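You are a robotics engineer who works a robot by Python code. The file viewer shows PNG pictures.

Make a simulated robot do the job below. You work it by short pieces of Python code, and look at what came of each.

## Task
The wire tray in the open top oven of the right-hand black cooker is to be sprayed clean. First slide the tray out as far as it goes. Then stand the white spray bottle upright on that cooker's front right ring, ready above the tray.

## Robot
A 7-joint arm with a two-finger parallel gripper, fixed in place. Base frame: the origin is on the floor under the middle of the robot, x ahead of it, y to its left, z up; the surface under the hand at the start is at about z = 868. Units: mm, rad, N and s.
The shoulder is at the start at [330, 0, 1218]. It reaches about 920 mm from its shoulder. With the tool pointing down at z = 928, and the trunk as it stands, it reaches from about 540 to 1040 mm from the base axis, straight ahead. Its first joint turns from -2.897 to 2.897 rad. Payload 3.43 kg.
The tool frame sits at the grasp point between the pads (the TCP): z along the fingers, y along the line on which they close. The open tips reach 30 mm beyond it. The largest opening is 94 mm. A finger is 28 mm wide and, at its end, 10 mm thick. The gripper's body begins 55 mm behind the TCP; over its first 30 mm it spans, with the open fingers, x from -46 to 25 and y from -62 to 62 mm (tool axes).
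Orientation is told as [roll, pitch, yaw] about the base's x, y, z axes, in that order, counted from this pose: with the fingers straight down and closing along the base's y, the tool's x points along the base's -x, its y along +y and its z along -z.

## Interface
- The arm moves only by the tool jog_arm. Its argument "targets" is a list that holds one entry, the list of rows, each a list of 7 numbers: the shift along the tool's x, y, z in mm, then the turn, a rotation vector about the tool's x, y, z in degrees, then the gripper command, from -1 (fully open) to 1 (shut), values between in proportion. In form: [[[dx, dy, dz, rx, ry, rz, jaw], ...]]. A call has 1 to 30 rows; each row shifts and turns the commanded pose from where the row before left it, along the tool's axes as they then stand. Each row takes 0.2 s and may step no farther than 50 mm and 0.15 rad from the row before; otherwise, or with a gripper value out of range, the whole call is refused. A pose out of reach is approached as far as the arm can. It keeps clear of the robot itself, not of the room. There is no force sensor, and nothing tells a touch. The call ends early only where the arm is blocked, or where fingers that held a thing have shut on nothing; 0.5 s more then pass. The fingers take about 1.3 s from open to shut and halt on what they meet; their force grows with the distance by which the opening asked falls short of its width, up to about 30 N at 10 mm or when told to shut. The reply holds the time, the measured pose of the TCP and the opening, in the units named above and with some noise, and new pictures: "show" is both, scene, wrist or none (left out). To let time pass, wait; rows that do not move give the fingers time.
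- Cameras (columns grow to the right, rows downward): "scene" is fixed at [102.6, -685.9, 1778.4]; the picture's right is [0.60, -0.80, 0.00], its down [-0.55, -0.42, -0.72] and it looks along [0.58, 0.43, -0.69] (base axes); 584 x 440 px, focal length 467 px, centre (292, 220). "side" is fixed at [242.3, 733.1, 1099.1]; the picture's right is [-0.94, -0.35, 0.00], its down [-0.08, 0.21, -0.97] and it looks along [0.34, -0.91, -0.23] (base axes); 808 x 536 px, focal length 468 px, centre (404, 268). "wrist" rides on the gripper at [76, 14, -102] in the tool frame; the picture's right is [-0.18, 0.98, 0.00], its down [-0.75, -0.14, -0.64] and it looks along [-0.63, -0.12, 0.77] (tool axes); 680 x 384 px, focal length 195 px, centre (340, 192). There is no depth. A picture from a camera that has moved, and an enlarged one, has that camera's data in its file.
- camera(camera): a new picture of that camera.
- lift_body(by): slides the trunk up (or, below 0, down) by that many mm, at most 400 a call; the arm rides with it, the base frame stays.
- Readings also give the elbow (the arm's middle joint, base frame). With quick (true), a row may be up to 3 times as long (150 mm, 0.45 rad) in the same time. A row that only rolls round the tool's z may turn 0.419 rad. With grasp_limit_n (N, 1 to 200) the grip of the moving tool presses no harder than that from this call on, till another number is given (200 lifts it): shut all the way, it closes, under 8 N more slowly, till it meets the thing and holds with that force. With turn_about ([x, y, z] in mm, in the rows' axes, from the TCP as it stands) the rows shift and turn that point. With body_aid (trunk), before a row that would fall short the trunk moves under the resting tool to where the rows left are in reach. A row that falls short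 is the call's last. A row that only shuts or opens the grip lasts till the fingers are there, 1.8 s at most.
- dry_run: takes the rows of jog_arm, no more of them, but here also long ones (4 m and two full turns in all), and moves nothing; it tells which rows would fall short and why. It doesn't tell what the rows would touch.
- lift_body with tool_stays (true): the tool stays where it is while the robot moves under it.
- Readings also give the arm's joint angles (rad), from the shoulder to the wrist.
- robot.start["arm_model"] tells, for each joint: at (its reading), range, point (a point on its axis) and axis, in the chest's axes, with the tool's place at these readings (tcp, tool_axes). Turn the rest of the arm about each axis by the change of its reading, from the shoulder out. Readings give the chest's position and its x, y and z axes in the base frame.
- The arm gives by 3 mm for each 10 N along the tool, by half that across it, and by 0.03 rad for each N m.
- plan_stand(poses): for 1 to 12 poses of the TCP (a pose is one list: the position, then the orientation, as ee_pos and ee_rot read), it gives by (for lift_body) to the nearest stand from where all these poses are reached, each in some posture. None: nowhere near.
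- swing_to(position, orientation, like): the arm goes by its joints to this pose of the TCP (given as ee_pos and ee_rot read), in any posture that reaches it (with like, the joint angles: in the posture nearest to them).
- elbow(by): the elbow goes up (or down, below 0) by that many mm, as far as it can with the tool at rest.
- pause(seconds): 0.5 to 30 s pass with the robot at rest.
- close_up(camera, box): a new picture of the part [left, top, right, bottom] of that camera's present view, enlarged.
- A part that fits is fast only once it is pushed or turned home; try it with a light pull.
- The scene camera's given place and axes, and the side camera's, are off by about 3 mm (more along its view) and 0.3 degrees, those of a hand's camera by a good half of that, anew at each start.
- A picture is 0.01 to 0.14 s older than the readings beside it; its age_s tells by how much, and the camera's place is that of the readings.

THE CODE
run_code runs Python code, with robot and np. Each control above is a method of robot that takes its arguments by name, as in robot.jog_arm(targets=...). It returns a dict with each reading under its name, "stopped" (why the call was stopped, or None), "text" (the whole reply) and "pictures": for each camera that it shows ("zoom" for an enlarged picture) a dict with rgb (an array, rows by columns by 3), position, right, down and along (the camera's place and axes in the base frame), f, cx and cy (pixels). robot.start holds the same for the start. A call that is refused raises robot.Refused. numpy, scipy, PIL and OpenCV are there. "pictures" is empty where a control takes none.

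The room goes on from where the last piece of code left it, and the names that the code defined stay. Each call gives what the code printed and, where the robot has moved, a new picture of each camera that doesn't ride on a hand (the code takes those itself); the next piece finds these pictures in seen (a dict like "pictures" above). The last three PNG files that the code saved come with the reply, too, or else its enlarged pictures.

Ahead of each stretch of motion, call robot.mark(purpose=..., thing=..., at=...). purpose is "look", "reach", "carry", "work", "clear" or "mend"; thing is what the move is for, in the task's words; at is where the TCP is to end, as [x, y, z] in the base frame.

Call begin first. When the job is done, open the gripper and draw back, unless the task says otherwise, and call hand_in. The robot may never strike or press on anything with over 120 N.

Request:
begin()

```text
The code runs in /workdir/runs/start0.
clock: 0.0
ee_pos: [641.9, 132.6, 1235.5]
ee_rot: [0.001, 0.0, 0.0]
width: 94.1
joint angles: [0.621, 1.831, -1.115, 1.957, -1.141, 1.873, -1.682]
elbow: [640.5, -179.4, 1328.4]
trunk travel left (down, up): [-413.0, 197.0]
chest position: [330.4, 0.7, 1217.8]
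chest axes: [[1.0, -0.0002, -0.0002], [0.0002, 1.0, 0.0], [0.0002, 0.0, 1.0]]
at 0 s; pictures: scene, side
```

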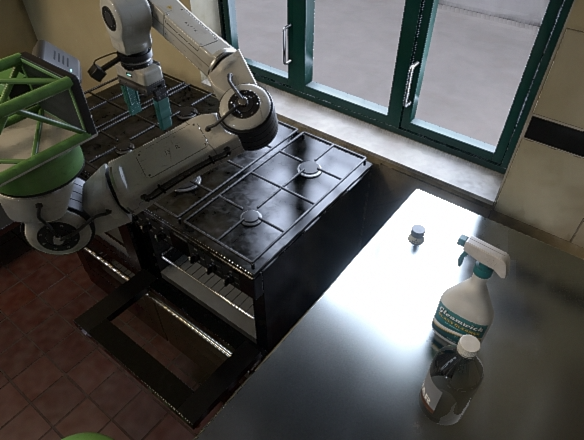

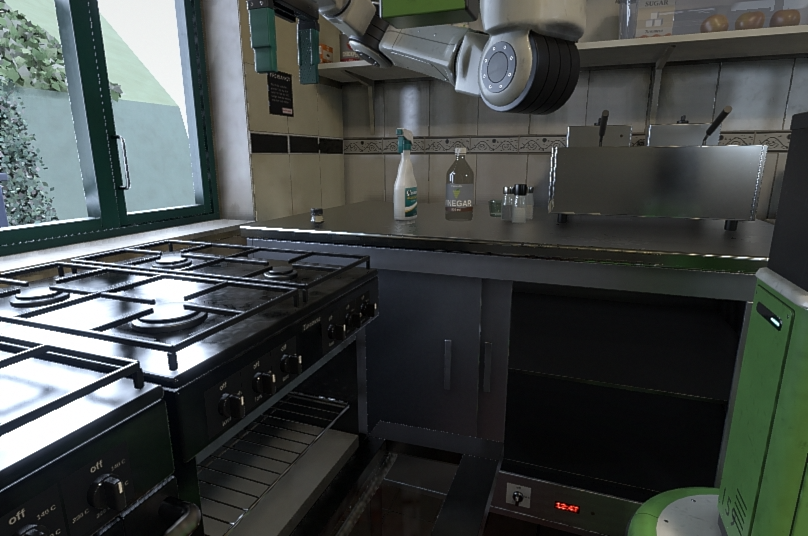

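```python
print(robot.start.keys())
for k,v in robot.start.items():
    if k!='pictures': print(k, v)
for k,p in robot.start['pictures'].items():
    print(k,{a:(b if a!='rgb' else b.shape) for a,b in p.items()})
from PIL import Image
r=robot.camera(camera='wrist')
print(r['text'])
p=r['pictures']['wrist']; print({a:(b if a!='rgb' else b.shape) for a,b in p.items()})
W0=p
Image.fromarray(p['rgb']).resize((1360,768),Image.LANCZOS).save('w0.png')
```

```text
dict_keys(['stopped', 'text', 'clock', 'ee_pos', 'ee_rot', 'width', 'joint angles', 'elbow', 'trunk travel left (down, up)', 'chest position', 'chest axes', 'pictures', 'arm_model'])
stopped None
text clock: 0.0
ee_pos: [641.9, 132.6, 1235.5]
ee_rot: [0.001, 0.0, 0.0]
width: 94.1
joint angles: [0.621, 1.831, -1.115, 1.957, -1.141, 1.873, -1.682]
elbow: [640.5, -179.4, 1328.4]
trunk travel left (down, up): [-413.0, 197.0]
chest position: [330.4, 0.7, 1217.8]
chest axes: [[1.0, -0.0002, -0.0002], [0.0002, 1.0, 0.0], [0.0002, 0.0, 1.0]]
clock 0.0
ee_pos [641.9, 132.6, 1235.5]
ee_rot [0.001, 0.0, 0.0]
width 94.1
joint angles [0.621, 1.831, -1.115, 1.957, -1.141, 1.873, -1.682]
elbow [640.5, -179.4, 1328.4]
trunk travel left (down, up) [-413.0, 197.0]
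chest position [330.4, 0.7, 1217.8]
chest axes [[1.0, -0.0002, -0.0002], [0.0002, 1.0, 0.0], [0.0002, 0.0, 1.0]]
arm_model {'at': [0.62221, 1.83033, -1.11561, 1.95564, -1.14145, 1.87221, -1.68162], 'range': [[-2.86234, 2.86234], [-1.15192, 2.16421], [-2.56563, 2.56563], [0.03491, 2.56563], [-2.86234, 2.86234], [-2.00713, 2.00713], [-3.00197, 3.00197]], 'point': [[-0.3, 0.0, 100.3], [-0.2, 0.0, 0.3], [87.2, -62.7, 28.9], [307.3, -179.1, 111.5], [351.8, -87.6, 157.7], [311.1, 131.8, 224.3], [311.1, 131.8, 154.3]], 'axis': [[0.0002, 0.0, -1.0], [-0.5828, -0.8126, -0.0001], [0.7853, -0.5633, 0.2568], [-0.4437, -0.2229, 0.868], [0.1052, 0.9489, 0.2975], [-0.9939, 0.1103, -0.0002], [0.0003, 0.0007, -1.0]], 'slides': [False, False, False, False, False, False, False], 'tcp': [311.2, 131.9, 19.3], 'tool_axes': [[-1.0, -0.0004, -0.0003], [-0.0004, 1.0, 0.0007], [0.0003, 0.0007, -1.0]]}
scene {'position': array([ 102.6, -685.9, 1778.4]), 'right': array([ 0.6014, -0.7989,  0.    ]), 'down': array([-0.5545, -0.4174, -0.72  ]), 'along': array([ 0.5752,  0.433 , -0.694 ]), 'f': 466.6, 'cx': 292.0, 'cy': 220.0, 'age_s': 0.087, 'rgb': (440, 584, 3)}
wrist {'position': array([ 565.9,  145.1, 1338.6]), 'right': array([1.832e-01, 9.830e-01, 5.000e-04]), 'down': array([ 0.754 , -0.1408,  0.6416]), 'along': array([ 0.6308, -0.1171, -0.767 ]), 'f': 194.9, 'cx': 340.0, 'cy': 192.0, 'age_s': 0.091, 'rgb': (384, 680, 3)}
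side {'position': array([ 242.3,  733.1, 1099.1]), 'right': array([-0.9373, -0.3485,  0.    ]), 'down': array([-0.0795,  0.2137, -0.9737]), 'along': array([ 0.3393, -0.9126, -0.228 ]), 'f': 467.7, 'cx': 404.0, 'cy': 268.0, 'age_s': 0.096, 'rgb': (536, 808, 3)}
taken
{'position': array([ 565.9,  145.1, 1338.6]), 'right': array([1.832e-01, 9.830e-01, 5.000e-04]), 'down': array([ 0.754 , -0.1408,  0.6416]), 'along': array([ 0.6308, -0.1171, -0.767 ]), 'f': 194.9, 'cx': 340.0, 'cy': 192.0, 'age_s': 0.091, 'rgb': (384, 680, 3)}
at 0 s; pictures: w0.png
```

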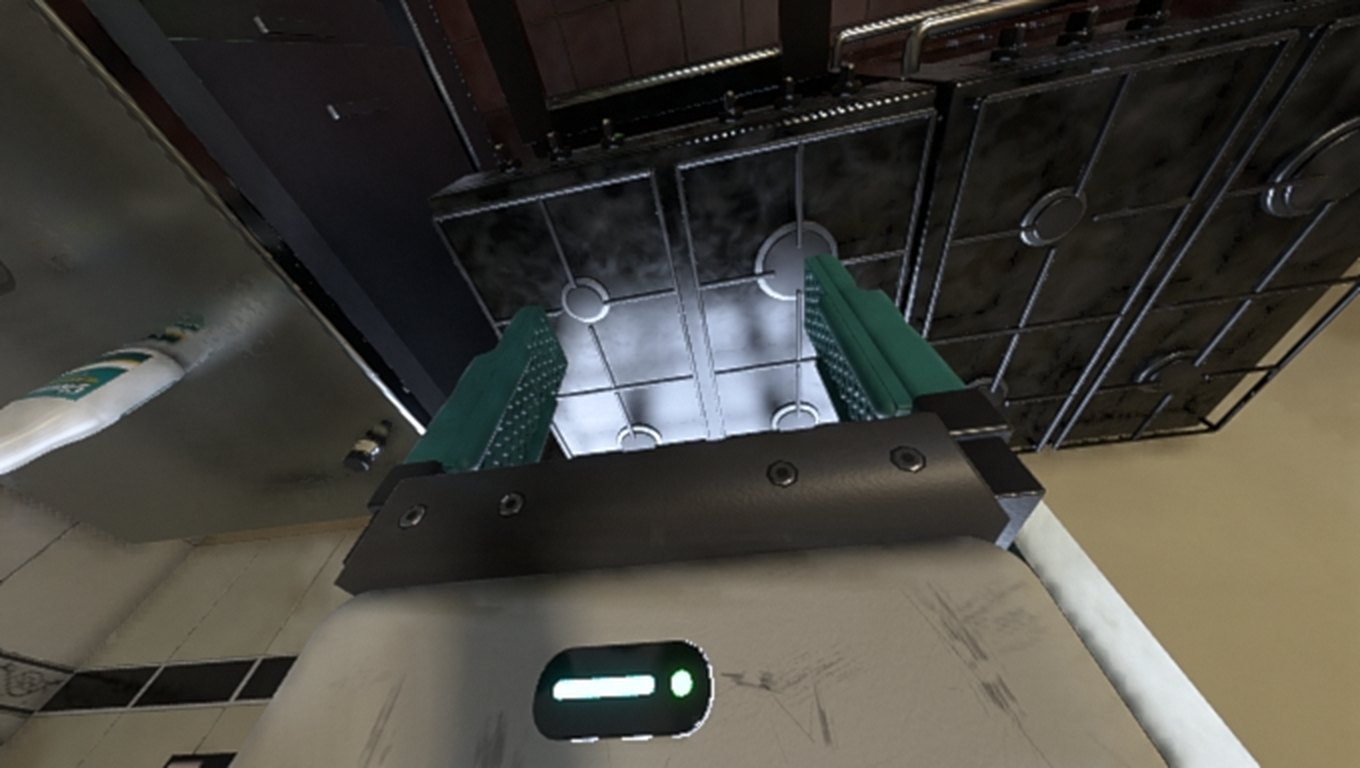

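```python
import cv2
def gam(rgb,g=0.6):
    return (255*(rgb/255.)**g).astype(np.uint8)
def zoom(cam,box,name,g=0.7):
    r=robot.close_up(camera=cam,box=box)
    p=r['pictures']['zoom']
    print(name,p['rgb'].shape,p['f'],p['cx'],p['cy'])
    Image.fromarray(gam(p['rgb'],g)).save(name+'.png')
    return p
Z1=zoom('scene',[60,190,300,440],'z1')
Z2=zoom('side',[170,340,430,536],'z2')
Z3=zoom('scene',[140,230,280,350],'z3')
```

```text
z1 (440, 584, 3) 821.3 489.1 52.8
z2 (536, 808, 3) 1279.1 688.4 -196.9
z3 (440, 584, 3) 1711.0 592.7 -36.7
at 0 s; pictures: z1.png, z2.png, z3.png
```

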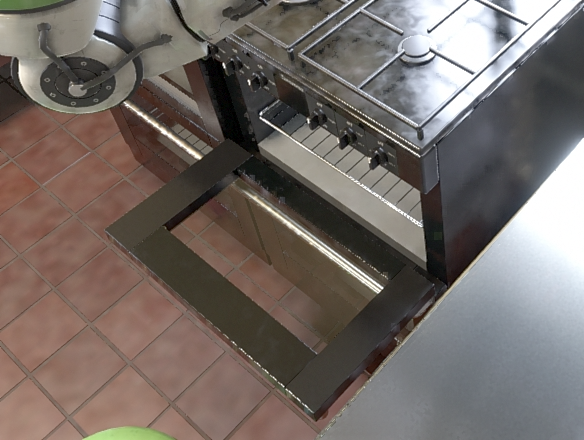

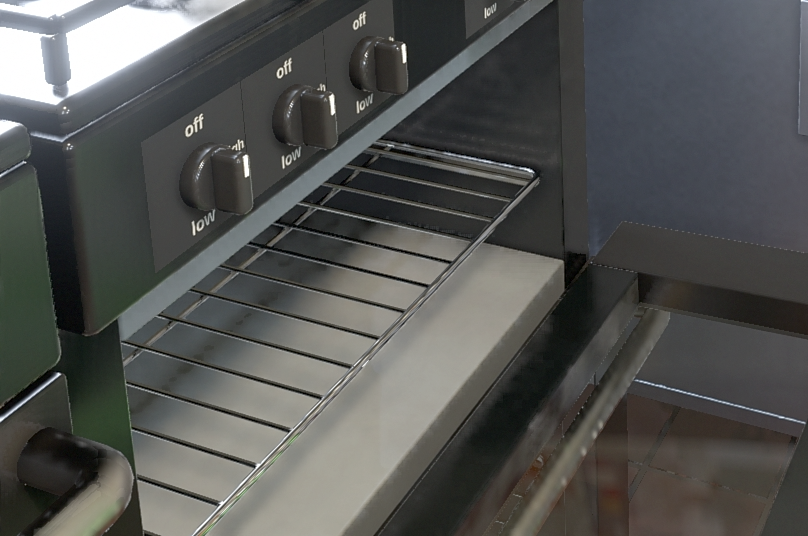

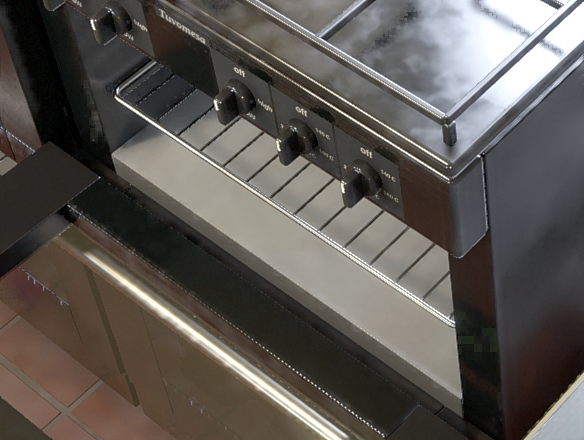

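```python
def ray(p,u,v):
    d=np.array(p['along'])+np.array(p['right'])*(u-p['cx'])/p['f']+np.array(p['down'])*(v-p['cy'])/p['f']
    return np.array(p['position'],float),d/np.linalg.norm(d)
def tri(*obs):
    A=np.zeros((3,3));b=np.zeros(3)
    for p,u,v in obs:
        o,d=ray(p,u,v);M=np.eye(3)-np.outer(d,d);A+=M;b+=M@o
    X=np.linalg.solve(A,b)
    res=[np.linalg.norm(np.cross(X-ray(p,u,v)[0],ray(p,u,v)[1])) for p,u,v in obs]
    return X.round(1),np.round(res,1)
def proj(p,X):
    d=np.array(X,float)-p['position']
    z=d@p['along']
    return np.array([p['cx']+p['f']*(d@p['right'])/z,p['cy']+p['f']*(d@p['down'])/z])
def onz(p,u,v,z):
    o,d=ray(p,u,v);return (o+d*(z-o[2])/d[2]).round(1)
def plane(p,a,b):
    o,d1=ray(p,*a);_,d2=ray(p,*b);n=np.cross(d1,d2);n/=np.linalg.norm(n);return n,n@o
def onplane(p,u,v,pl):
    o,d=ray(p,u,v);n,c=pl;return (o+d*(c-n@o)/(n@d)).round(1)
np.set_printoptions(suppress=True,precision=3,linewidth=150)
pl=plane(Z2,(538,180),(198,534))
print(onplane(Z3,117,96,pl),onplane(Z3,455,324,pl))
pl2=plane(Z3,(117,96),(455,324))
print(onplane(Z2,538,180,pl2),onplane(Z2,198,534,pl2))
Z4=zoom('scene',[170,120,380,290],'z4',0.9)
Z5=zoom('side',[130,210,400,390],'z5',0.8)
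Z6=zoom('side',[350,110,530,230],'z6',0.8)
```

```text
[701.2 335.5 548.6] [699.3 -90.1 547.2]
[ 699.1 -133.8  547.1] [700.9 271.9 548.4]
z4 (440, 584, 3) 1207.8 336.0 258.8
z5 (536, 808, 3) 1392.8 817.9 172.7
z6 (536, 808, 3) 2089.1 243.2 705.7
at 0 s; pictures: z4.png, z5.png, z6.png
```

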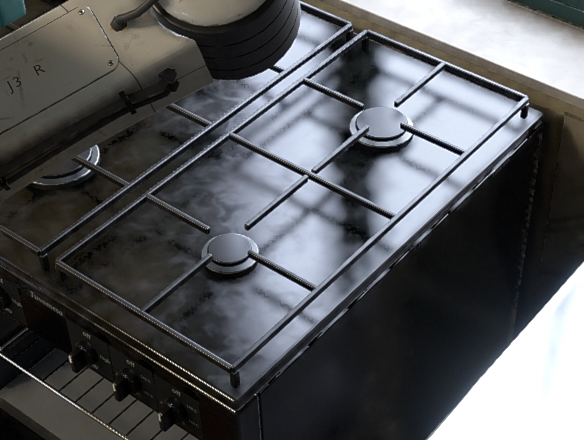

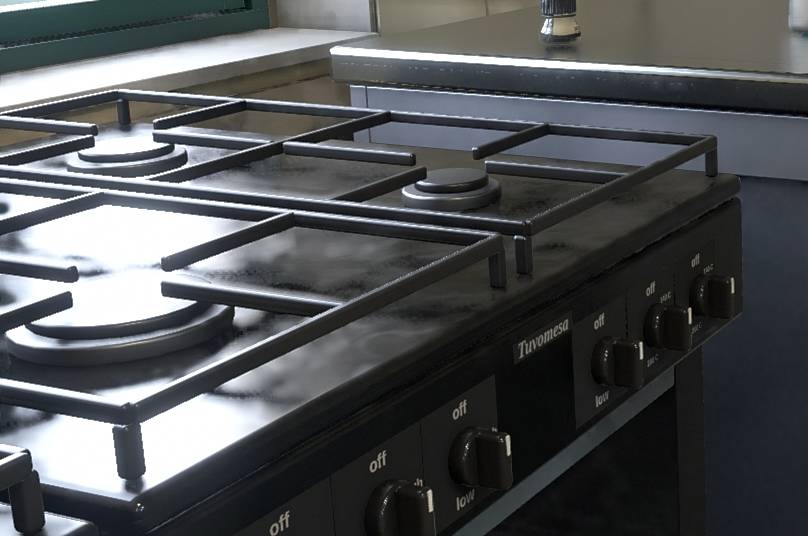

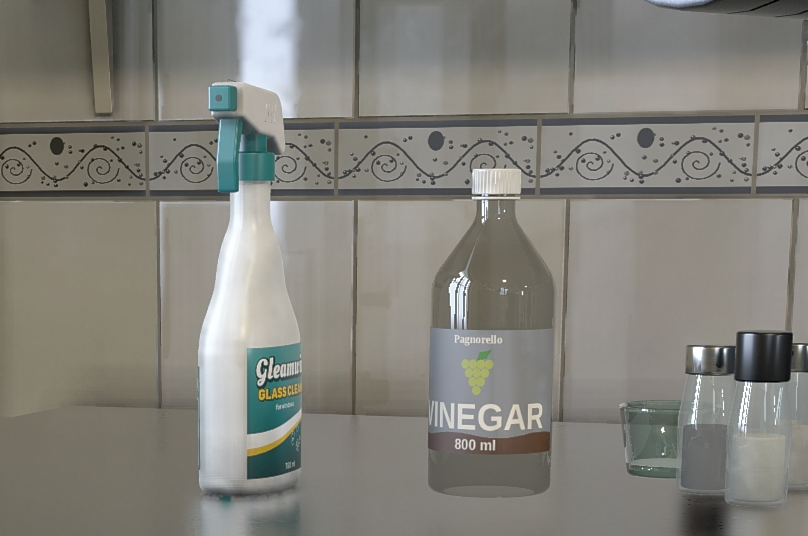

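```python
Z7=zoom('scene',[400,220,540,360],'z7',0.9)
Z8=zoom('scene',[215,185,295,245],'z8',0.9)
Z9=zoom('side',[240,245,330,295],'z9',0.8)
print('grate FR corner',tri((Z4,234,368),(Z5,712,138)))
print('grate FL corner',tri((Z4,59,263),(Z5,527,225)))
print('grate BR corner',tri((Z4,527,98),(Z5,122,92)))
print('burner',tri((Z4,230,248),(Z5,451,175),(W0,585/2,301/2)))
print('hob FR corner',tri((Z4,236,409),(Z5,739,179)))
```

```text
z7 (440, 584, 3) 1466.6 -267.4 0.0
z8 (440, 584, 3) 3406.4 562.1 256.5
z9 (536, 808, 3) 4199.1 1472.4 250.0
grate FR corner (array([ 651.7, -149.7,  897.9]), array([0.9, 0.9]))
grate FL corner (array([653.1,  92.3, 895.9]), array([1., 1.]))
grate BR corner (array([1199.5, -151.9,  896.8]), array([0.1, 0.1]))
burner (array([784.4, -24.2, 884.4]), array([4.7, 2.7, 5.9]))
hob FR corner (array([ 635.8, -164. ,  864.9]), array([0.9, 0.9]))
at 0 s; pictures: z7.png, z8.png, z9.png
```

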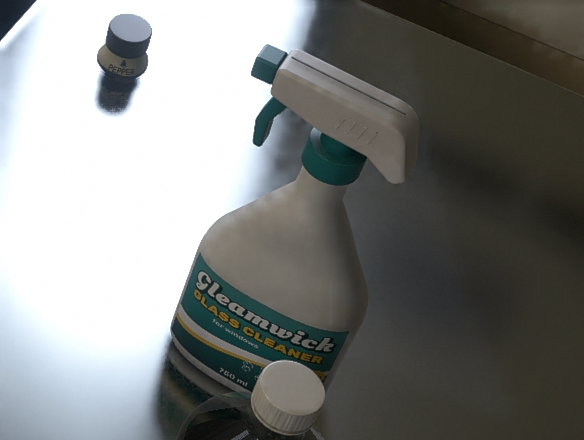

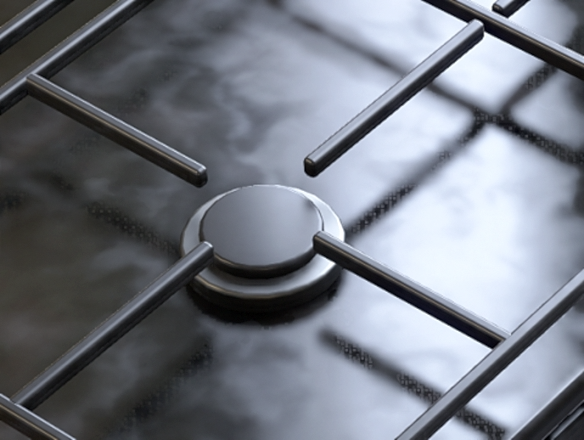

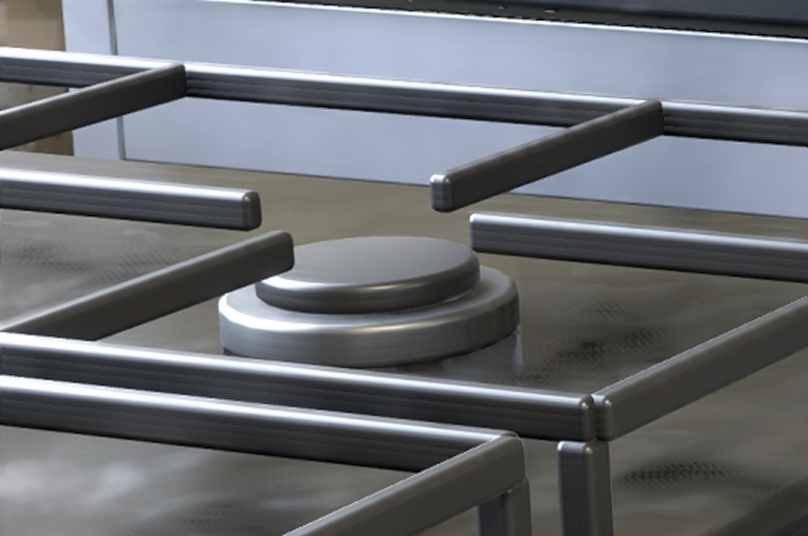

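```python
print('front prong tip top',tri((Z8,208,244),(Z9,474,214)))
print('back prong tip top',tri((Z8,309,160),(Z9,254,192)))
print('right prong tip top',tri((Z8,318,235),(Z9,439,175)))
print('left prong tip top',tri((Z8,203,170),(Z9,284,232)))
print('cap',tri((Z8,262,225),(Z9,367,259)))
print('nozzle',tri((Z7,258,63),(Z6,219,98)))
print('vinegar cap top',tri((Z7,290,388),(Z6,496,170)))
print('trigger tip',tri((Z7,258,145),(Z6,226,192)))
print('collar bottom centre',tri((Z7,330,163),(Z6,255,181)))
print('head back bottom',tri((Z7,398,183),(Z6,283,155)))
Z10=zoom('side',[380,120,432,176],'z10',0.8)
Z11=zoom('side',[380,172,432,228],'z11',0.8)
Z12=zoom('wrist',[0,140,120,250],'z12',0.7)
```

```text
front prong tip top (array([757.3, -27.4, 898.4]), array([0.3, 0.3]))
back prong tip top (array([815.1, -28.1, 898.9]), array([0.5, 0.5]))
right prong tip top (array([785.9, -57.1, 898.8]), array([0., 0.]))
left prong tip top (array([786.5,   0.8, 898.4]), array([0.8, 0.8]))
cap (array([786.4, -27.9, 886.1]), array([0.7, 0.7]))
nozzle (array([ 745.3, -577.6, 1172.7]), array([1.4, 1.4]))
vinegar cap top (array([ 585. , -672. , 1129.2]), array([0.1, 0.1]))
trigger tip (array([ 745.6, -593.3, 1113.1]), array([2.5, 2.5]))
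collar bottom centre (array([ 743.1, -634.5, 1123.3]), array([1.1, 1.1]))
head back bottom (array([ 735.5, -671. , 1140.7]), array([0.5, 0.5]))
z10 (536, 808, 3) 4476.7 384.9 1416.6
z11 (536, 808, 3) 4476.7 384.9 918.9
z12 (384, 680, 3) 680.4 1186.9 181.5
at 0 s; pictures: z10.png, z11.png, z12.png
```

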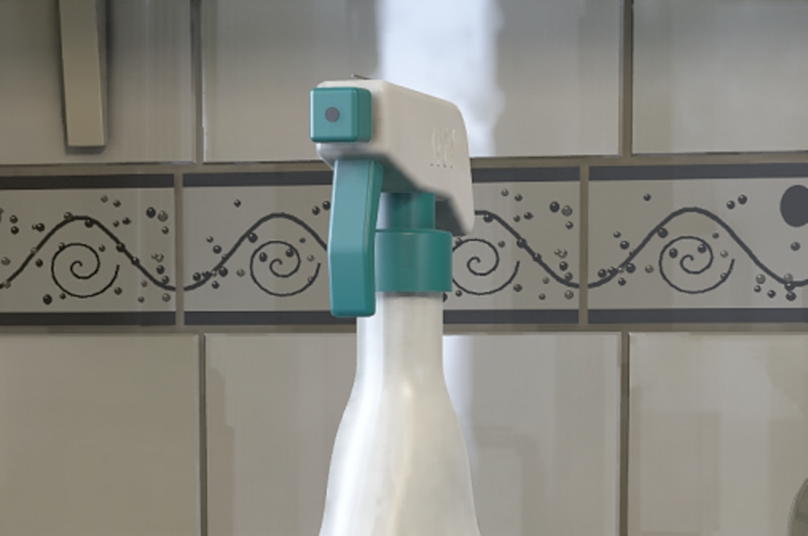

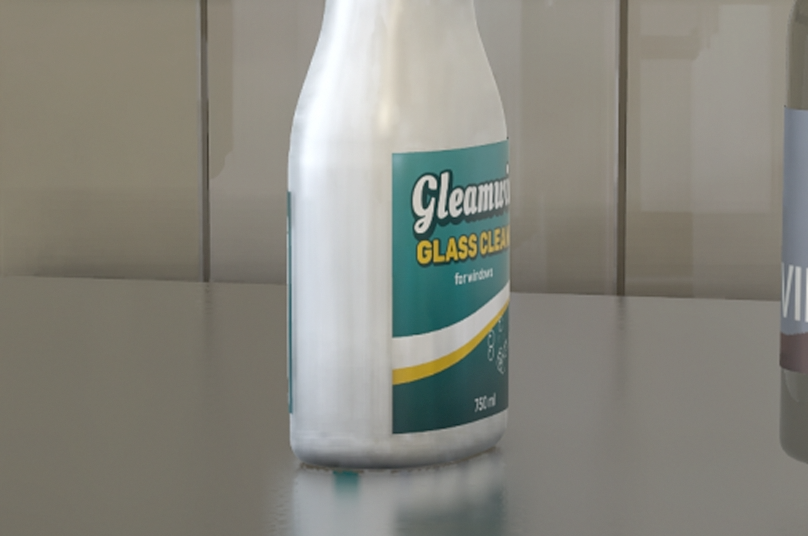

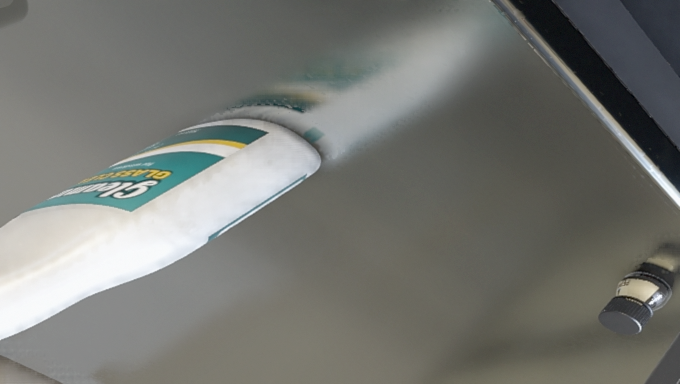

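```python
S0=robot.start['pictures']['scene'];D0=robot.start['pictures']['side']
# wires at the front rod
for uv in [(220,503),(256,466),(290,429),(322,396),(351,366),(378,337),(404,310),(428,286),(451,262),(472,240),(493,219),(511,200),(527,184)]:
    print('wire side',onz(Z2,*uv,549))
for uv in [(134,105),(157,120),(178,135),(200,151),(222,167),(246,182),(270,198),(295,214),(319,230),(344,247),(369,264),(396,282),(422,299)]:
    print('wire scene',onz(Z3,*uv,549))
# oven floor front edge
pl=plane(Z2,(563,262),(345,533)); print('floor edge',onplane(Z3,113,155,pl),onplane(Z3,460,400,pl))
print('door right hinge corner',tri((Z2,625,223),(Z1,447,288)))
for z in (460,470,480):
    print(z,'door',onz(Z1,106,230,z),onz(Z1,316,415,z),onz(Z1,228,139,z),onz(Z1,447,288,z),onz(Z1,408,263,z),'|',onz(Z2,625,223,z),onz(Z2,591,263,z),onz(D0,500,461,z))
print('panel bottom right',tri((Z3,462,258),(Z5,741,315)))
print('knob R',tri((Z3,346,187),(Z5,732,288)))
print('counter corner',tri((S0,417,189),(Z5,333,47)))
print('counter edge',onz(S0,417,189,905),onz(S0,196,438,905))
Z13=zoom('scene',[420,290,500,360],'z13',0.6)
Z14=zoom('side',[340,380,580,536],'z14',0.5)
Z15=zoom('side',[560,100,808,536],'z15',0.6)
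```

```text
wire side [704.4 250.1 549. ]
wire side [704.  219.5 549. ]
wire side [704.8 186.9 549. ]
wire side [704.6 155.2 549. ]
wire side [704.5 124.2 549. ]
wire side [705.   92.5 549. ]
wire side [704.9  60.6 549. ]
wire side [704.2  30.3 549. ]
wire side [704.2  -1.8 549. ]
wire side [704.2 -32.9 549. ]
wire side [703.5 -64.8 549. ]
wire side [703.7 -94.9 549. ]
wire side [ 703.1 -121.8  549. ]
wire scene [703.  313.5 549. ]
wire scene [703.2 281.9 549. ]
wire scene [702.3 252.3 549. ]
wire scene [701.2 221.6 549. ]
wire scene [700.  191.4 549. ]
wire scene [700.8 161.1 549. ]
wire scene [700.8 130.5 549. ]
wire scene [701.3  99.6 549. ]
wire scene [701.2  70.  549. ]
wire scene [700.9  39.5 549. ]
wire scene [700.6   9.4 549. ]
wire scene [700.6 -22.1 549. ]
wire scene [700.8 -51.8 549. ]
floor edge [692.5 359.2 451.7] [ 676.9 -109.5  475.9]
door right hinge corner (array([ 646.5, -181.8,  494. ]), array([5.8, 5.8]))
460 door [374.3 424.9 460. ] [ 368.4 -142.   460. ] [660.8 416.  460. ] [ 667.3 -166.8  460. ] [663.9 -77.9 460. ] | [ 662.  -229.9  460. ] [ 664.7 -161.5  460. ] [ 358.1 -176.1  460. ]
470 door [372.2 416.5 470. ] [ 366.4 -146.1  470. ] [656.5 407.6 470. ] [ 663.  -170.8  470. ] [659.6 -82.5 470. ] | [ 655.5 -214.8  470. ] [ 658.1 -147.5  470. ] [ 356.3 -161.8  470. ]
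480 door [370.2 408.  480. ] [ 364.3 -150.2  480. ] [652.3 399.2 480. ] [ 658.7 -174.7  480. ] [655.4 -87.1 480. ] | [ 648.9 -199.7  480. ] [ 651.5 -133.5  480. ] [ 354.5 -147.6  480. ]
panel bottom right (array([ 638.2, -163.1,  763.4]), array([2.3, 2.3]))
knob R (array([609.4, -82.3, 812.3]), array([2.8, 2.8]))
counter corner (array([1143.3, -353.6,  910.3]), array([1.3, 1.3]))
counter edge [1147.6 -352.4  905. ] [ 265.7 -344.8  905. ]
z13 (440, 584, 3) 2933.1 -764.0 -440.0
z14 (536, 808, 3) 1574.7 215.5 -366.3
z15 (536, 808, 3) 575.0 311.3 206.5
at 0 s; pictures: z13.png, z14.png, z15.png
```

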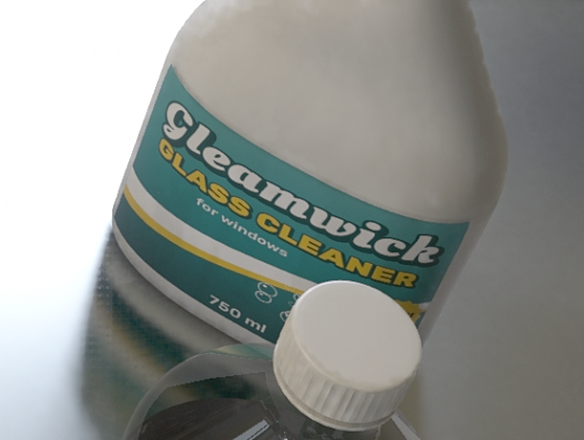

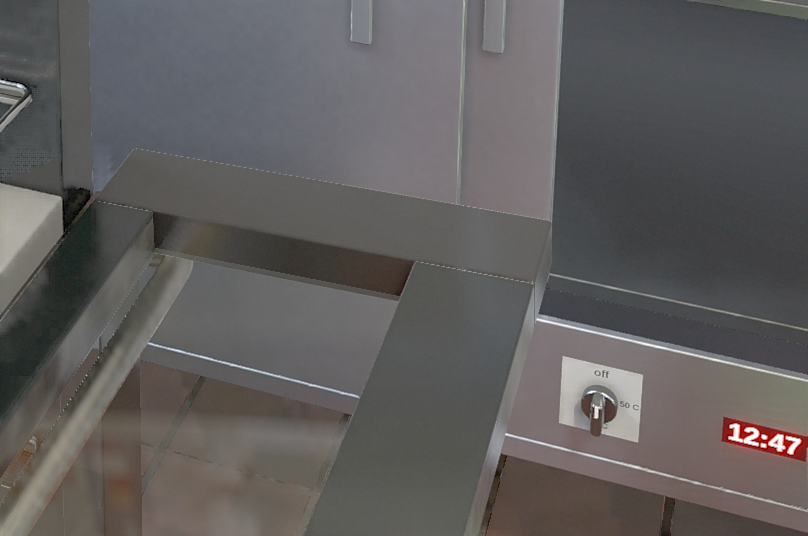

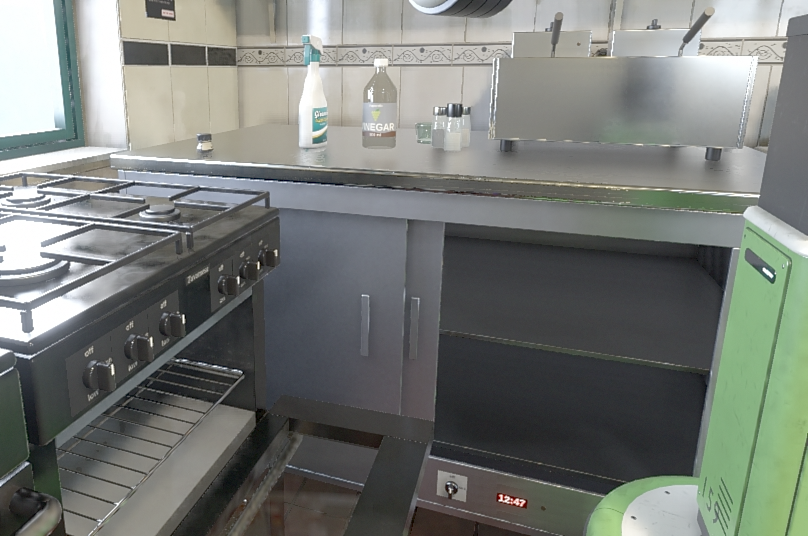

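```python
print('door outer right',tri((Z1,316,415),(Z14,551,222)))
print('door win corner outer R',tri((Z1,316,355),(Z14,415,262)))
print('door seam hinge R',tri((Z3,418,405),(Z14,96,201)))
print('door win corner inner R',tri((Z3,386,436),(Z14,154,211)))
Z16=zoom('scene',[150,240,230,300],'z16',0.6)
Z17=zoom('side',[265,380,375,453],'z17',0.55)
Z18=zoom('side',[185,430,335,530],'z18',0.55)
```

```text
door outer right (array([ 354.2, -164.5,  514.1]), array([3.2, 3.2]))
door win corner outer R (array([423.4, -95.4, 513.4]), array([1.6, 1.6]))
door seam hinge R (array([636.5, -98. , 505.4]), array([2.2, 2.2]))
door win corner inner R (array([596.3, -97.5, 508.1]), array([3.1, 3.1]))
z16 (440, 584, 3) 3406.4 1036.6 -145.0
z17 (536, 808, 3) 3434.2 1020.8 -822.4
z18 (536, 808, 3) 2507.0 1175.8 -868.3
at 0 s; pictures: z16.png, z17.png, z18.png
```

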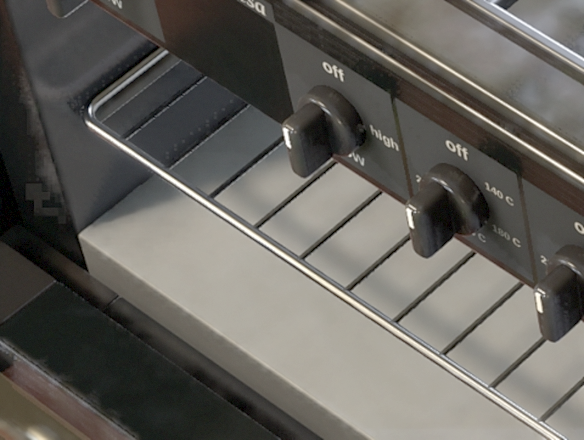

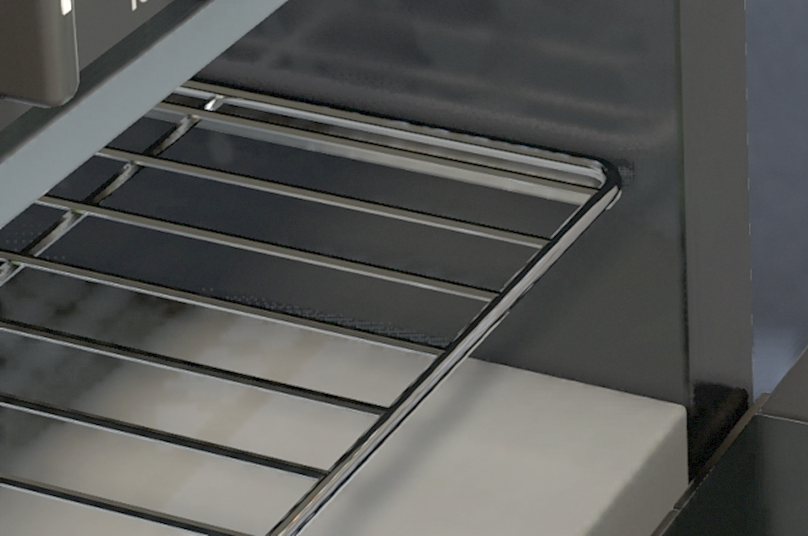

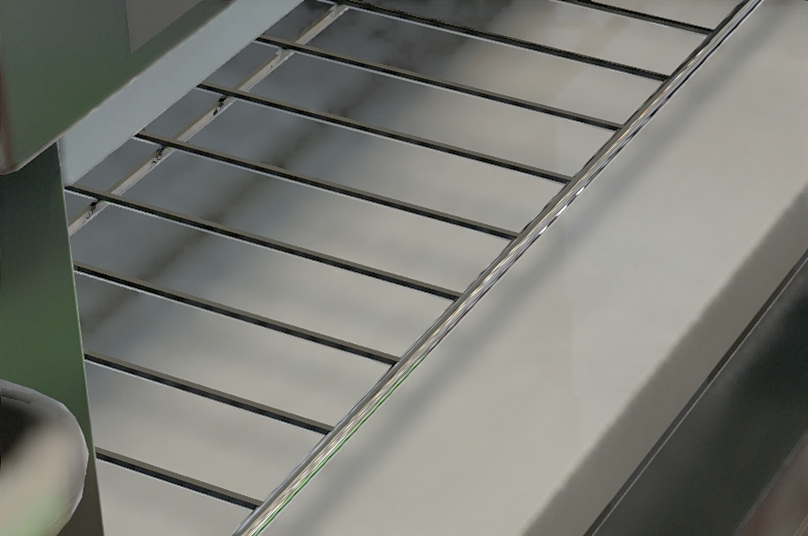

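```python
ws=[(Z17,604,192),(Z17,558,247),(Z17,508,301),(Z17,455,355),(Z17,399,414),(Z17,339,477),(Z18,627,130),(Z18,578,183),(Z18,524,240),(Z18,467,301),(Z18,406,366),(Z18,340,435),(Z18,268,509)]
wc=[(Z16,121,143),(Z16,163,172),(Z16,207,200),(Z16,251,231),(Z16,296,261),(Z16,342,293),(Z16,389,325),(Z16,437,357),(Z16,486,391),(Z16,536,425)]
for z in (570,585,600):
    print(z,[onz(*w,z)[1] for w in ws],[onz(*w,z)[1] for w in wc],onz(Z16,86,118,z),onz(Z17,622,172,z),onz(*ws[6],z),onz(*wc[6],z))
print('left grate FR',tri((Z4,43,251),(Z5,498,236)))
from scipy.spatial.transform import Rotation as Rot
from scipy.optimize import least_squares
AM=robot.start['arm_model'];q0=np.array(AM['at']);RNG=np.array(AM['range']);PT=np.array(AM['point']);AX=np.array(AM['axis']);AX/=np.linalg.norm(AX,axis=1)[:,None]
def fk(q,ch=(330.4,0.7,1217.8)):
    R=np.eye(3);t=np.zeros(3);pts=[]
    for i in range(7):
        pts.append(R@PT[i]+t)
        Ri=Rot.from_rotvec(AX[i]*(q[i]-q0[i])).as_matrix()
        t=t+R@(PT[i]-Ri@PT[i]);R=R@Ri
    return R@np.array(AM['tcp'])+t+ch, R@np.array(AM['tool_axes']).T, np.array(pts)+ch
print(fk(np.zeros(7),(0,0,0)))
R0=np.diag([-1.,1,-1])
def rpy2R(r): return Rot.from_euler('xyz',r).as_matrix()@R0
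def R2rpy(R): return Rot.from_matrix(R@R0.T).as_euler('xyz')
print(robot.dry_run(targets=[[[0,0,10,0,0,0,-1]]]))
```

```text
570 [np.float64(-95.2), np.float64(-62.8), np.float64(-32.4), np.float64(-3.3), np.float64(26.6), np.float64(56.6), np.float64(87.6), np.float64(117.9), np.float64(148.5), np.float64(179.0), np.float64(209.2), np.float64(239.2), np.float64(269.1)] [np.float64(294.5), np.float64(265.3), np.float64(236.3), np.float64(206.4), np.float64(177.1), np.float64(147.1), np.float64(117.3), np.float64(87.5), np.float64(57.2), np.float64(27.1)] [690.3 319.6 570. ] [ 683.4 -107.6  570. ] [683.   87.6 570. ] [688.  117.3 570. ]
585 [np.float64(-71.7), np.float64(-40.3), np.float64(-10.7), np.float64(17.6), np.float64(46.6), np.float64(75.8), np.float64(105.9), np.float64(135.3), np.float64(165.1), np.float64(194.7), np.float64(224.1), np.float64(253.2), np.float64(282.3)] [np.float64(282.3), np.float64(253.5), np.float64(224.9), np.float64(195.4), np.float64(166.4), np.float64(136.8), np.float64(107.3), np.float64(77.9), np.float64(48.0), np.float64(18.2)] [683.  307.1 585. ] [670.9 -83.8 585. ] [670.5 105.9 585. ] [680.8 107.3 585. ]
600 [np.float64(-48.2), np.float64(-17.7), np.float64(11.0), np.float64(38.5), np.float64(66.6), np.float64(95.0), np.float64(124.2), np.float64(152.8), np.float64(181.7), np.float64(210.4), np.float64(239.0), np.float64(267.2), np.float64(295.4)] [np.float64(270.2), np.float64(241.7), np.float64(213.4), np.float64(184.3), np.float64(155.7), np.float64(126.4), np.float64(97.3), np.float64(68.3), np.float64(38.8), np.float64(9.4)] [675.7 294.6 600. ] [658.4 -59.9 600. ] [658.  124.2 600. ] [673.5  97.3 600. ]
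left grate FR (array([655. , 118.4, 896.5]), array([1.3, 1.3]))
(array([   0.081,  -64.579, -904.605]), array([[-1., -0.,  0.],
       [-0.,  1., -0.],
       [-0., -0., -1.]]), array([[  -0.3  ,    0.   ,  100.3  ],
       [  -0.215,    0.047,    0.3  ],
       [  -0.173,    0.034, -111.001],
       [  37.401,    0.043, -370.624],
       [  -0.103,    0.077, -475.888],
       [  -0.083,  -64.567, -699.605],
       [  -0.014,  -64.583, -769.605]]))
{'stopped': None, 'text': 'every row is in reach', 'every row is in reach': '', 'pictures': {}}
at 0 s; pictures: scene, side
```

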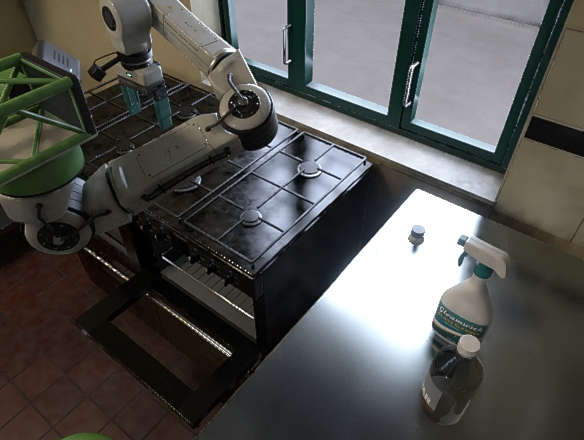

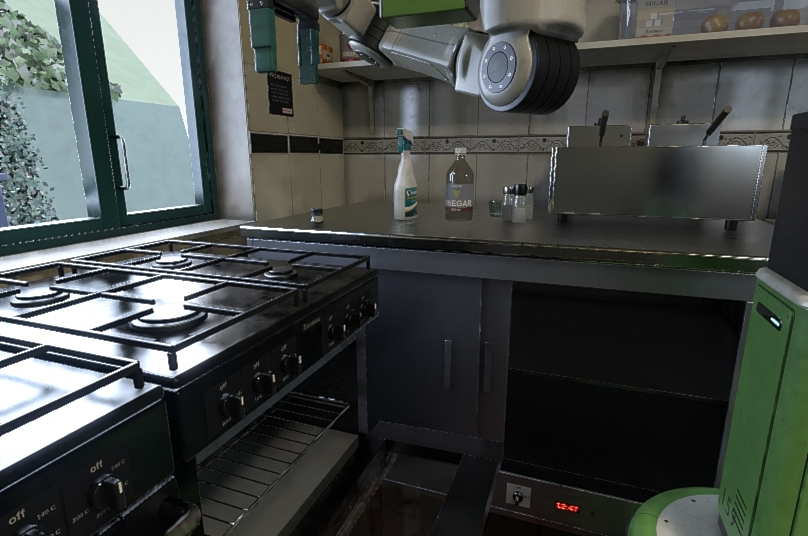

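```python
from scipy.spatial.transform import Slerp
from scipy.interpolate import CubicSpline, PchipInterpolator
def Rzy(z,y):
    z=np.array(z,float);z/=np.linalg.norm(z);y=np.array(y,float);y-=z*(y@z);y/=np.linalg.norm(y)
    return np.column_stack([np.cross(y,z),y,z])
def ikstep(q,P,R,ch,it=30):
    q=np.array(q,float)
    for _ in range(it):
        p,Rc,pts=fk(q,ch)
        e=np.r_[(P-p)/300,Rot.from_matrix(R@Rc.T).as_rotvec()]
        if np.linalg.norm(e)<1e-4:break
        J=np.zeros((6,7))
        for i in range(7):
            qq=q.copy();qq[i]+=1e-5;p2,R2,_=fk(qq,ch)
            J[:,i]=np.r_[(p2-p)/300,Rot.from_matrix(R2@Rc.T).as_rotvec()]/1e-5
        q+=J.T@np.linalg.solve(J@J.T+1e-4*np.eye(6),e)
    return q
def sim(poses,q,ch,every=3):
    for i,(P,R) in enumerate(poses):
        q=ikstep(q,P,R,ch)
        if i%every==0 or i==len(poses)-1:
            pts=fk(q,ch)[2]
            print(i,P.round(0),q.round(2),'elb',pts[3].round(0),'wr',pts[5].round(0),'LIM' if ((q<RNG[:,0])|(q>RNG[:,1])).any() else '')
    return q
def bez(C,t):
    C=[np.array(c,float) for c in C]
    while len(C)>1:C=[a*(1-t)+b*t for a,b in zip(C[:-1],C[1:])]
    return C[0]
def ease(n,a=0.2):
    t=(np.arange(n)+0.5)/n;v=np.minimum(1,np.minimum(t,1-t)/a);s=np.cumsum(v);return s/s[-1]
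def path(C,Ra,Rb,n,r0=0,r1=1,a=0.2):
    ts=np.linspace(0,1,400);Ps=np.array([bez(C,t) for t in ts]);L=np.r_[0,np.cumsum(np.linalg.norm(np.diff(Ps,axis=0),axis=1))]
    sl=Slerp([0,1],Rot.from_matrix([Ra,Rb]));out=[]
    for s in ease(n,a):
        t=np.interp(s*L[-1],L,ts) if L[-1]>1e-6 else s
        out.append((bez(C,t),sl(np.clip((s-r0)/(r1-r0),0,1)).as_matrix()))
    return out
def rows(P,R,poses,jaw):
    out=[]
    jaw=np.broadcast_to(jaw,(len(poses),))
    for (P2,R2),j in zip(poses,jaw):
        out.append([*map(float,R.T@(P2-P)),*map(float,np.degrees(Rot.from_matrix(R.T@R2).as_rotvec())),float(j)]);P,R=P2,R2
    return out
def chk(rw):
    a=np.array(rw);print(len(rw),'max step',np.linalg.norm(a[:,:3],axis=1).max().round(1),'max turn',np.radians(np.linalg.norm(a[:,3:6],axis=1).max()).round(3))
Pc=np.array(robot.start['ee_pos']);Rc=rpy2R(robot.start['ee_rot']);CH=np.array(robot.start['chest position'])
th=np.radians(15)
for sg in (1,-1):
    Rt=Rzy([np.cos(th),0,-np.sin(th)],[0,0,sg])
    ps=path([Pc,[520,120,1100],[440,105,680],[590,105,608]],Rc,Rt,24)
    print('sign',sg,Rt[:,0]);q=sim(ps,q0,CH)
    rw=rows(Pc,Rc,ps,-1);chk(rw);print(robot.dry_run(targets=[rw])['text'])
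    sim([(np.array([x,105,585.]),Rt) for x in (630,660,620,580,540,500,460,420,380,340)],q,CH)
```

```text
sign 1 [-0.  1.  0.]
0 [ 639.  132. 1233.] [ 0.63  1.82 -1.12  1.97 -1.15  1.86 -1.67] elb [ 637. -181. 1327.] wr [ 638.  131. 1438.] 
3 [ 607.  129. 1188.] [ 0.7   1.77 -1.12  2.2  -1.23  1.72 -1.44] elb [ 628. -205. 1307.] wr [ 588.  112. 1391.] 
6 [ 562.  123. 1094.] [ 0.76  1.69 -1.25  2.58 -1.56  1.52 -0.98] elb [ 621. -227. 1273.] wr [ 507.   83. 1287.] LIM
9 [531. 118. 992.] [ 0.62  1.52 -1.66  2.85 -2.23  1.66 -0.4 ] elb [ 653. -185. 1197.] wr [ 436.   64. 1165.] LIM
12 [513. 114. 887.] [ 0.6   1.24 -2.37  2.83 -3.18  1.89 -0.22] elb [ 627. -171. 1071.] wr [ 381.   58. 1033.] LIM
15 [509. 110. 780.] [ 0.62  1.02 -2.75  2.51 -3.72  1.91  0.03] elb [ 582. -162.  996.] wr [346.  64. 895.] LIM
18 [531. 106. 676.] [ 0.68  0.81 -2.82  2.07 -3.93  1.86  0.33] elb [ 528. -145.  938.] wr [344.  81. 758.] LIM
21 [577. 105. 615.] [ 0.72  0.67 -2.74  1.72 -4.01  1.76  0.54] elb [ 493. -124.  906.] wr [380. 101. 673.] LIM
23 [590. 105. 608.] [ 0.73  0.65 -2.71  1.66 -4.02  1.74  0.58] elb [ 488. -119.  902.] wr [392. 105. 661.] LIM
24 max step 35.6 max turn 0.102
would fall short: row 7, 8, 9, 10, 11, 12, 13, 14, 15, 16, 17, 18, 19, 20, 21, 22, 23 (row 7: joint 4 at its end (1 is at the shoulder); short by 4.0 mm and 0.017 rad; another posture of the arm reaches the last pose; with body_aid the robot looks for a place from which the rows are in reach)
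0 [630. 105. 585.] [ 0.7   0.63 -2.62  1.52 -4.01  1.61  0.62] elb [ 489. -109.  899.] wr [432. 105. 638.] LIM
3 [580. 105. 585.] [ 0.73  0.59 -2.72  1.56 -4.04  1.71  0.62] elb [ 474. -107.  891.] wr [382. 105. 638.] LIM
6 [460. 105. 585.] [ 0.75  0.46 -2.96  1.55 -4.08  1.96  0.66] elb [431. -84. 869.] wr [262. 105. 638.] LIM
9 [340. 105. 585.] [ 0.77  0.25 -3.18  1.41 -4.03  2.17  0.75] elb [370. -40. 850.] wr [142. 105. 638.] LIM
sign -1 [ 0. -1. -0.]
0 [ 639.  132. 1233.] [ 0.62  1.83 -1.12  1.97 -1.15  1.87 -1.68] elb [ 638. -179. 1328.] wr [ 638.  133. 1438.] 
3 [ 607.  129. 1188.] [ 0.61  1.82 -1.17  2.16 -1.23  1.83 -1.63] elb [ 642. -173. 1324.] wr [ 588.  146. 1391.] 
6 [ 562.  123. 1094.] [ 0.45  1.82 -1.41  2.45 -1.46  1.78 -1.47] elb [ 668. -123. 1316.] wr [ 507.  163. 1287.] 
9 [531. 118. 992.] [ 0.1   1.74 -1.85  2.58 -1.8   1.84 -1.2 ] elb [ 700.    1. 1269.] wr [ 436.  172. 1165.] LIM
12 [513. 114. 887.] [-0.23  1.49 -2.28  2.46 -2.13  1.99 -1.06] elb [ 681.  114. 1162.] wr [ 381.  169. 1033.] 
15 [509. 110. 780.] [-0.46  1.25 -2.56  2.16 -2.33  2.03 -1.12] elb [ 628.  170. 1071.] wr [346. 156. 895.] LIM
18 [531. 106. 676.] [-0.62  1.03 -2.73  1.75 -2.46  1.96 -1.29] elb [566. 189. 999.] wr [344. 132. 758.] LIM
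21 [577. 105. 615.] [-0.69  0.91 -2.85  1.42 -2.55  1.86 -1.45] elb [531. 181. 961.] wr [380. 109. 673.] LIM
23 [590. 105. 608.] [-0.7   0.89 -2.88  1.37 -2.56  1.83 -1.48] elb [528. 178. 957.] wr [392. 105. 661.] LIM
24 max step 35.6 max turn 0.102
would fall short: row 5, 6, 7, 8, 9, 10, 11, 12, 13, 14, 15, 16, 17, 18, 19, 20, 21, 22, 23, 24 (row 5: the arm would meet the robot's body; short by 26.0 mm and 0.07 rad; another posture of the arm reaches the last pose; with body_aid the robot looks for a place from which the rows are in reach)
0 [630. 105. 585.] [-0.66  0.87 -2.92  1.23 -2.6   1.71 -1.52] elb [531. 166. 951.] wr [432. 105. 638.] LIM
3 [580. 105. 585.] [-0.71  0.82 -2.86  1.26 -2.58  1.81 -1.51] elb [510. 170. 939.] wr [382. 105. 638.] LIM
6 [460. 105. 585.] [-0.88  0.67 -2.64  1.25 -2.56  2.   -1.5 ] elb [448. 170. 907.] wr [262. 105. 638.] LIM
9 [340. 105. 585.] [-1.15  0.49 -2.28  1.12 -2.63  2.16 -1.56] elb [367. 154. 880.] wr [142. 105. 638.] LIM
at 0 s; pictures: scene, side
```

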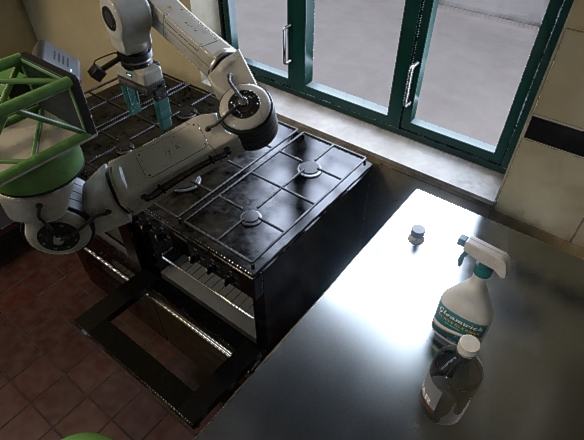

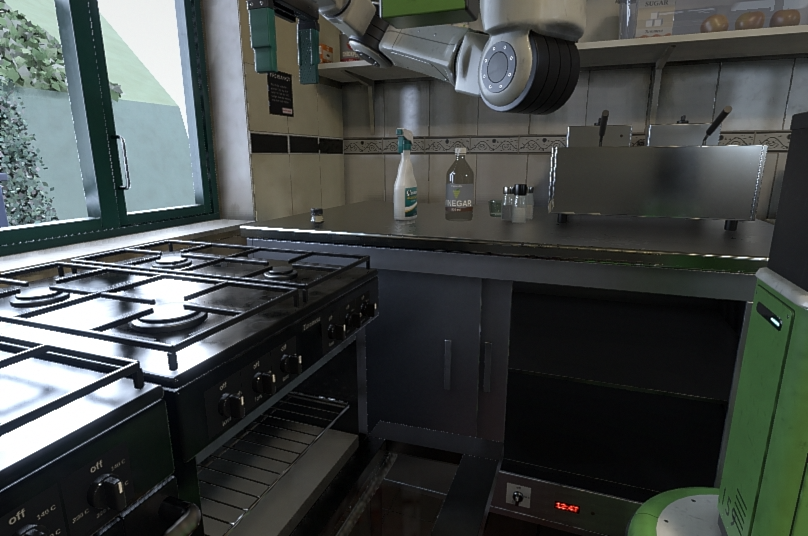

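```python
def ik(P,R,ch,qs,w=0.01,qref=None):
    qref=qs if qref is None else qref
    def f(q):
        p,Rc,_=fk(q,ch)
        return np.r_[(P-p)/100,3*Rot.from_matrix(R@Rc.T).as_rotvec(),w*(q-qref)]
    s=least_squares(f,np.clip(qs,RNG[:,0]+.02,RNG[:,1]-.02),bounds=(RNG[:,0],RNG[:,1]))
    return s.x,np.linalg.norm(s.fun[:6])
BOX={'cooker top':([632,-168,755],[1230,1000,900]),'knobs':([603,-110,785],[640,900,835]),'counter':([-400,-1100,0],[1150,-345,912]),'door':([350,-170,440],[660,380,515]),
     'ovenR':([645,-168,0],[1230,-105,760]),'ovenL':([645,315,0],[1230,1000,760]),'handleL':([580,420,650],[650,1000,760])}
def bd(p,b):
    return np.linalg.norm(np.maximum(0,np.maximum(np.array(b[0])-p,p-np.array(b[1]))))
def spheres(q,ch):
    p,R,pts=fk(q,ch);S=[]
    for t in np.linspace(0,1,6):S.append(('upper',pts[1]*(1-t)+pts[3]*t,75))
    S.append(('elbow',pts[3],95))
    for t in np.linspace(0,1,6):S.append(('fore',pts[4]*(1-t)+pts[5]*t,65))
    for t in (205,150,100,70):S.append(('hand',p-R[:,2]*t,65))
    S.append(('cam',p+R@np.array([76,14,-102]),35))
    for s in(-1,1):S.append(('tip',p+R@np.array([0,50*s,20]),15))
    return S
def clear(q,ch):
    return min((round(bd(c,b)-r),n,k) for n,c,r in spheres(q,ch) for k,b in BOX.items())
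def swingsim(qa,qb,ch,n=11):
    pa=fk(qa,ch)[0];pb=fk(qb,ch)[0];u=(pb-pa)/np.linalg.norm(pb-pa)
    for t in np.linspace(0,1,n):
        q=qa*(1-t)+qb*t;p,R,pts=fk(q,ch)
        print(round(t,2),p.round(0),'dev',np.linalg.norm(np.cross(p-pa,u)).round(0),'z',R[:,2].round(2),'elb',pts[3].round(0),'wr',pts[5].round(0),clear(q,ch))
for sg in (1,-1):
    Rt=Rzy([np.cos(th),0,-np.sin(th)],[0,0,sg])
    for q7 in(-2,0,2):
        q,e=ik(np.array([570,105,620.]),Rt,CH,np.array([1.6,0.5,-0.3,1.6,-1.5,1.3,q7]))
        print(sg,q.round(2),round(e,4))
```

```text
1 [-0.07 -0.62 -0.11  1.47 -2.76 -0.49 -1.93] 0.0002
1 [-0.02 -0.63 -0.12  1.49 -2.86 -0.46 -1.86] 0.0001
1 [ 1.46 -0.89 -0.15  1.34 -1.55  1.14  2.04] 0.0
-1 [ 1.45 -0.89 -0.15  1.34 -1.54  1.13 -1.11] 0.0001
-1 [ 1.46 -0.89 -0.15  1.34 -1.56  1.15 -1.1 ] 0.0001
-1 [ 1.47 -0.89 -0.15  1.34 -1.56  1.15 -1.1 ] 0.0002
at 0 s; pictures: none, as the robot has not moved
```

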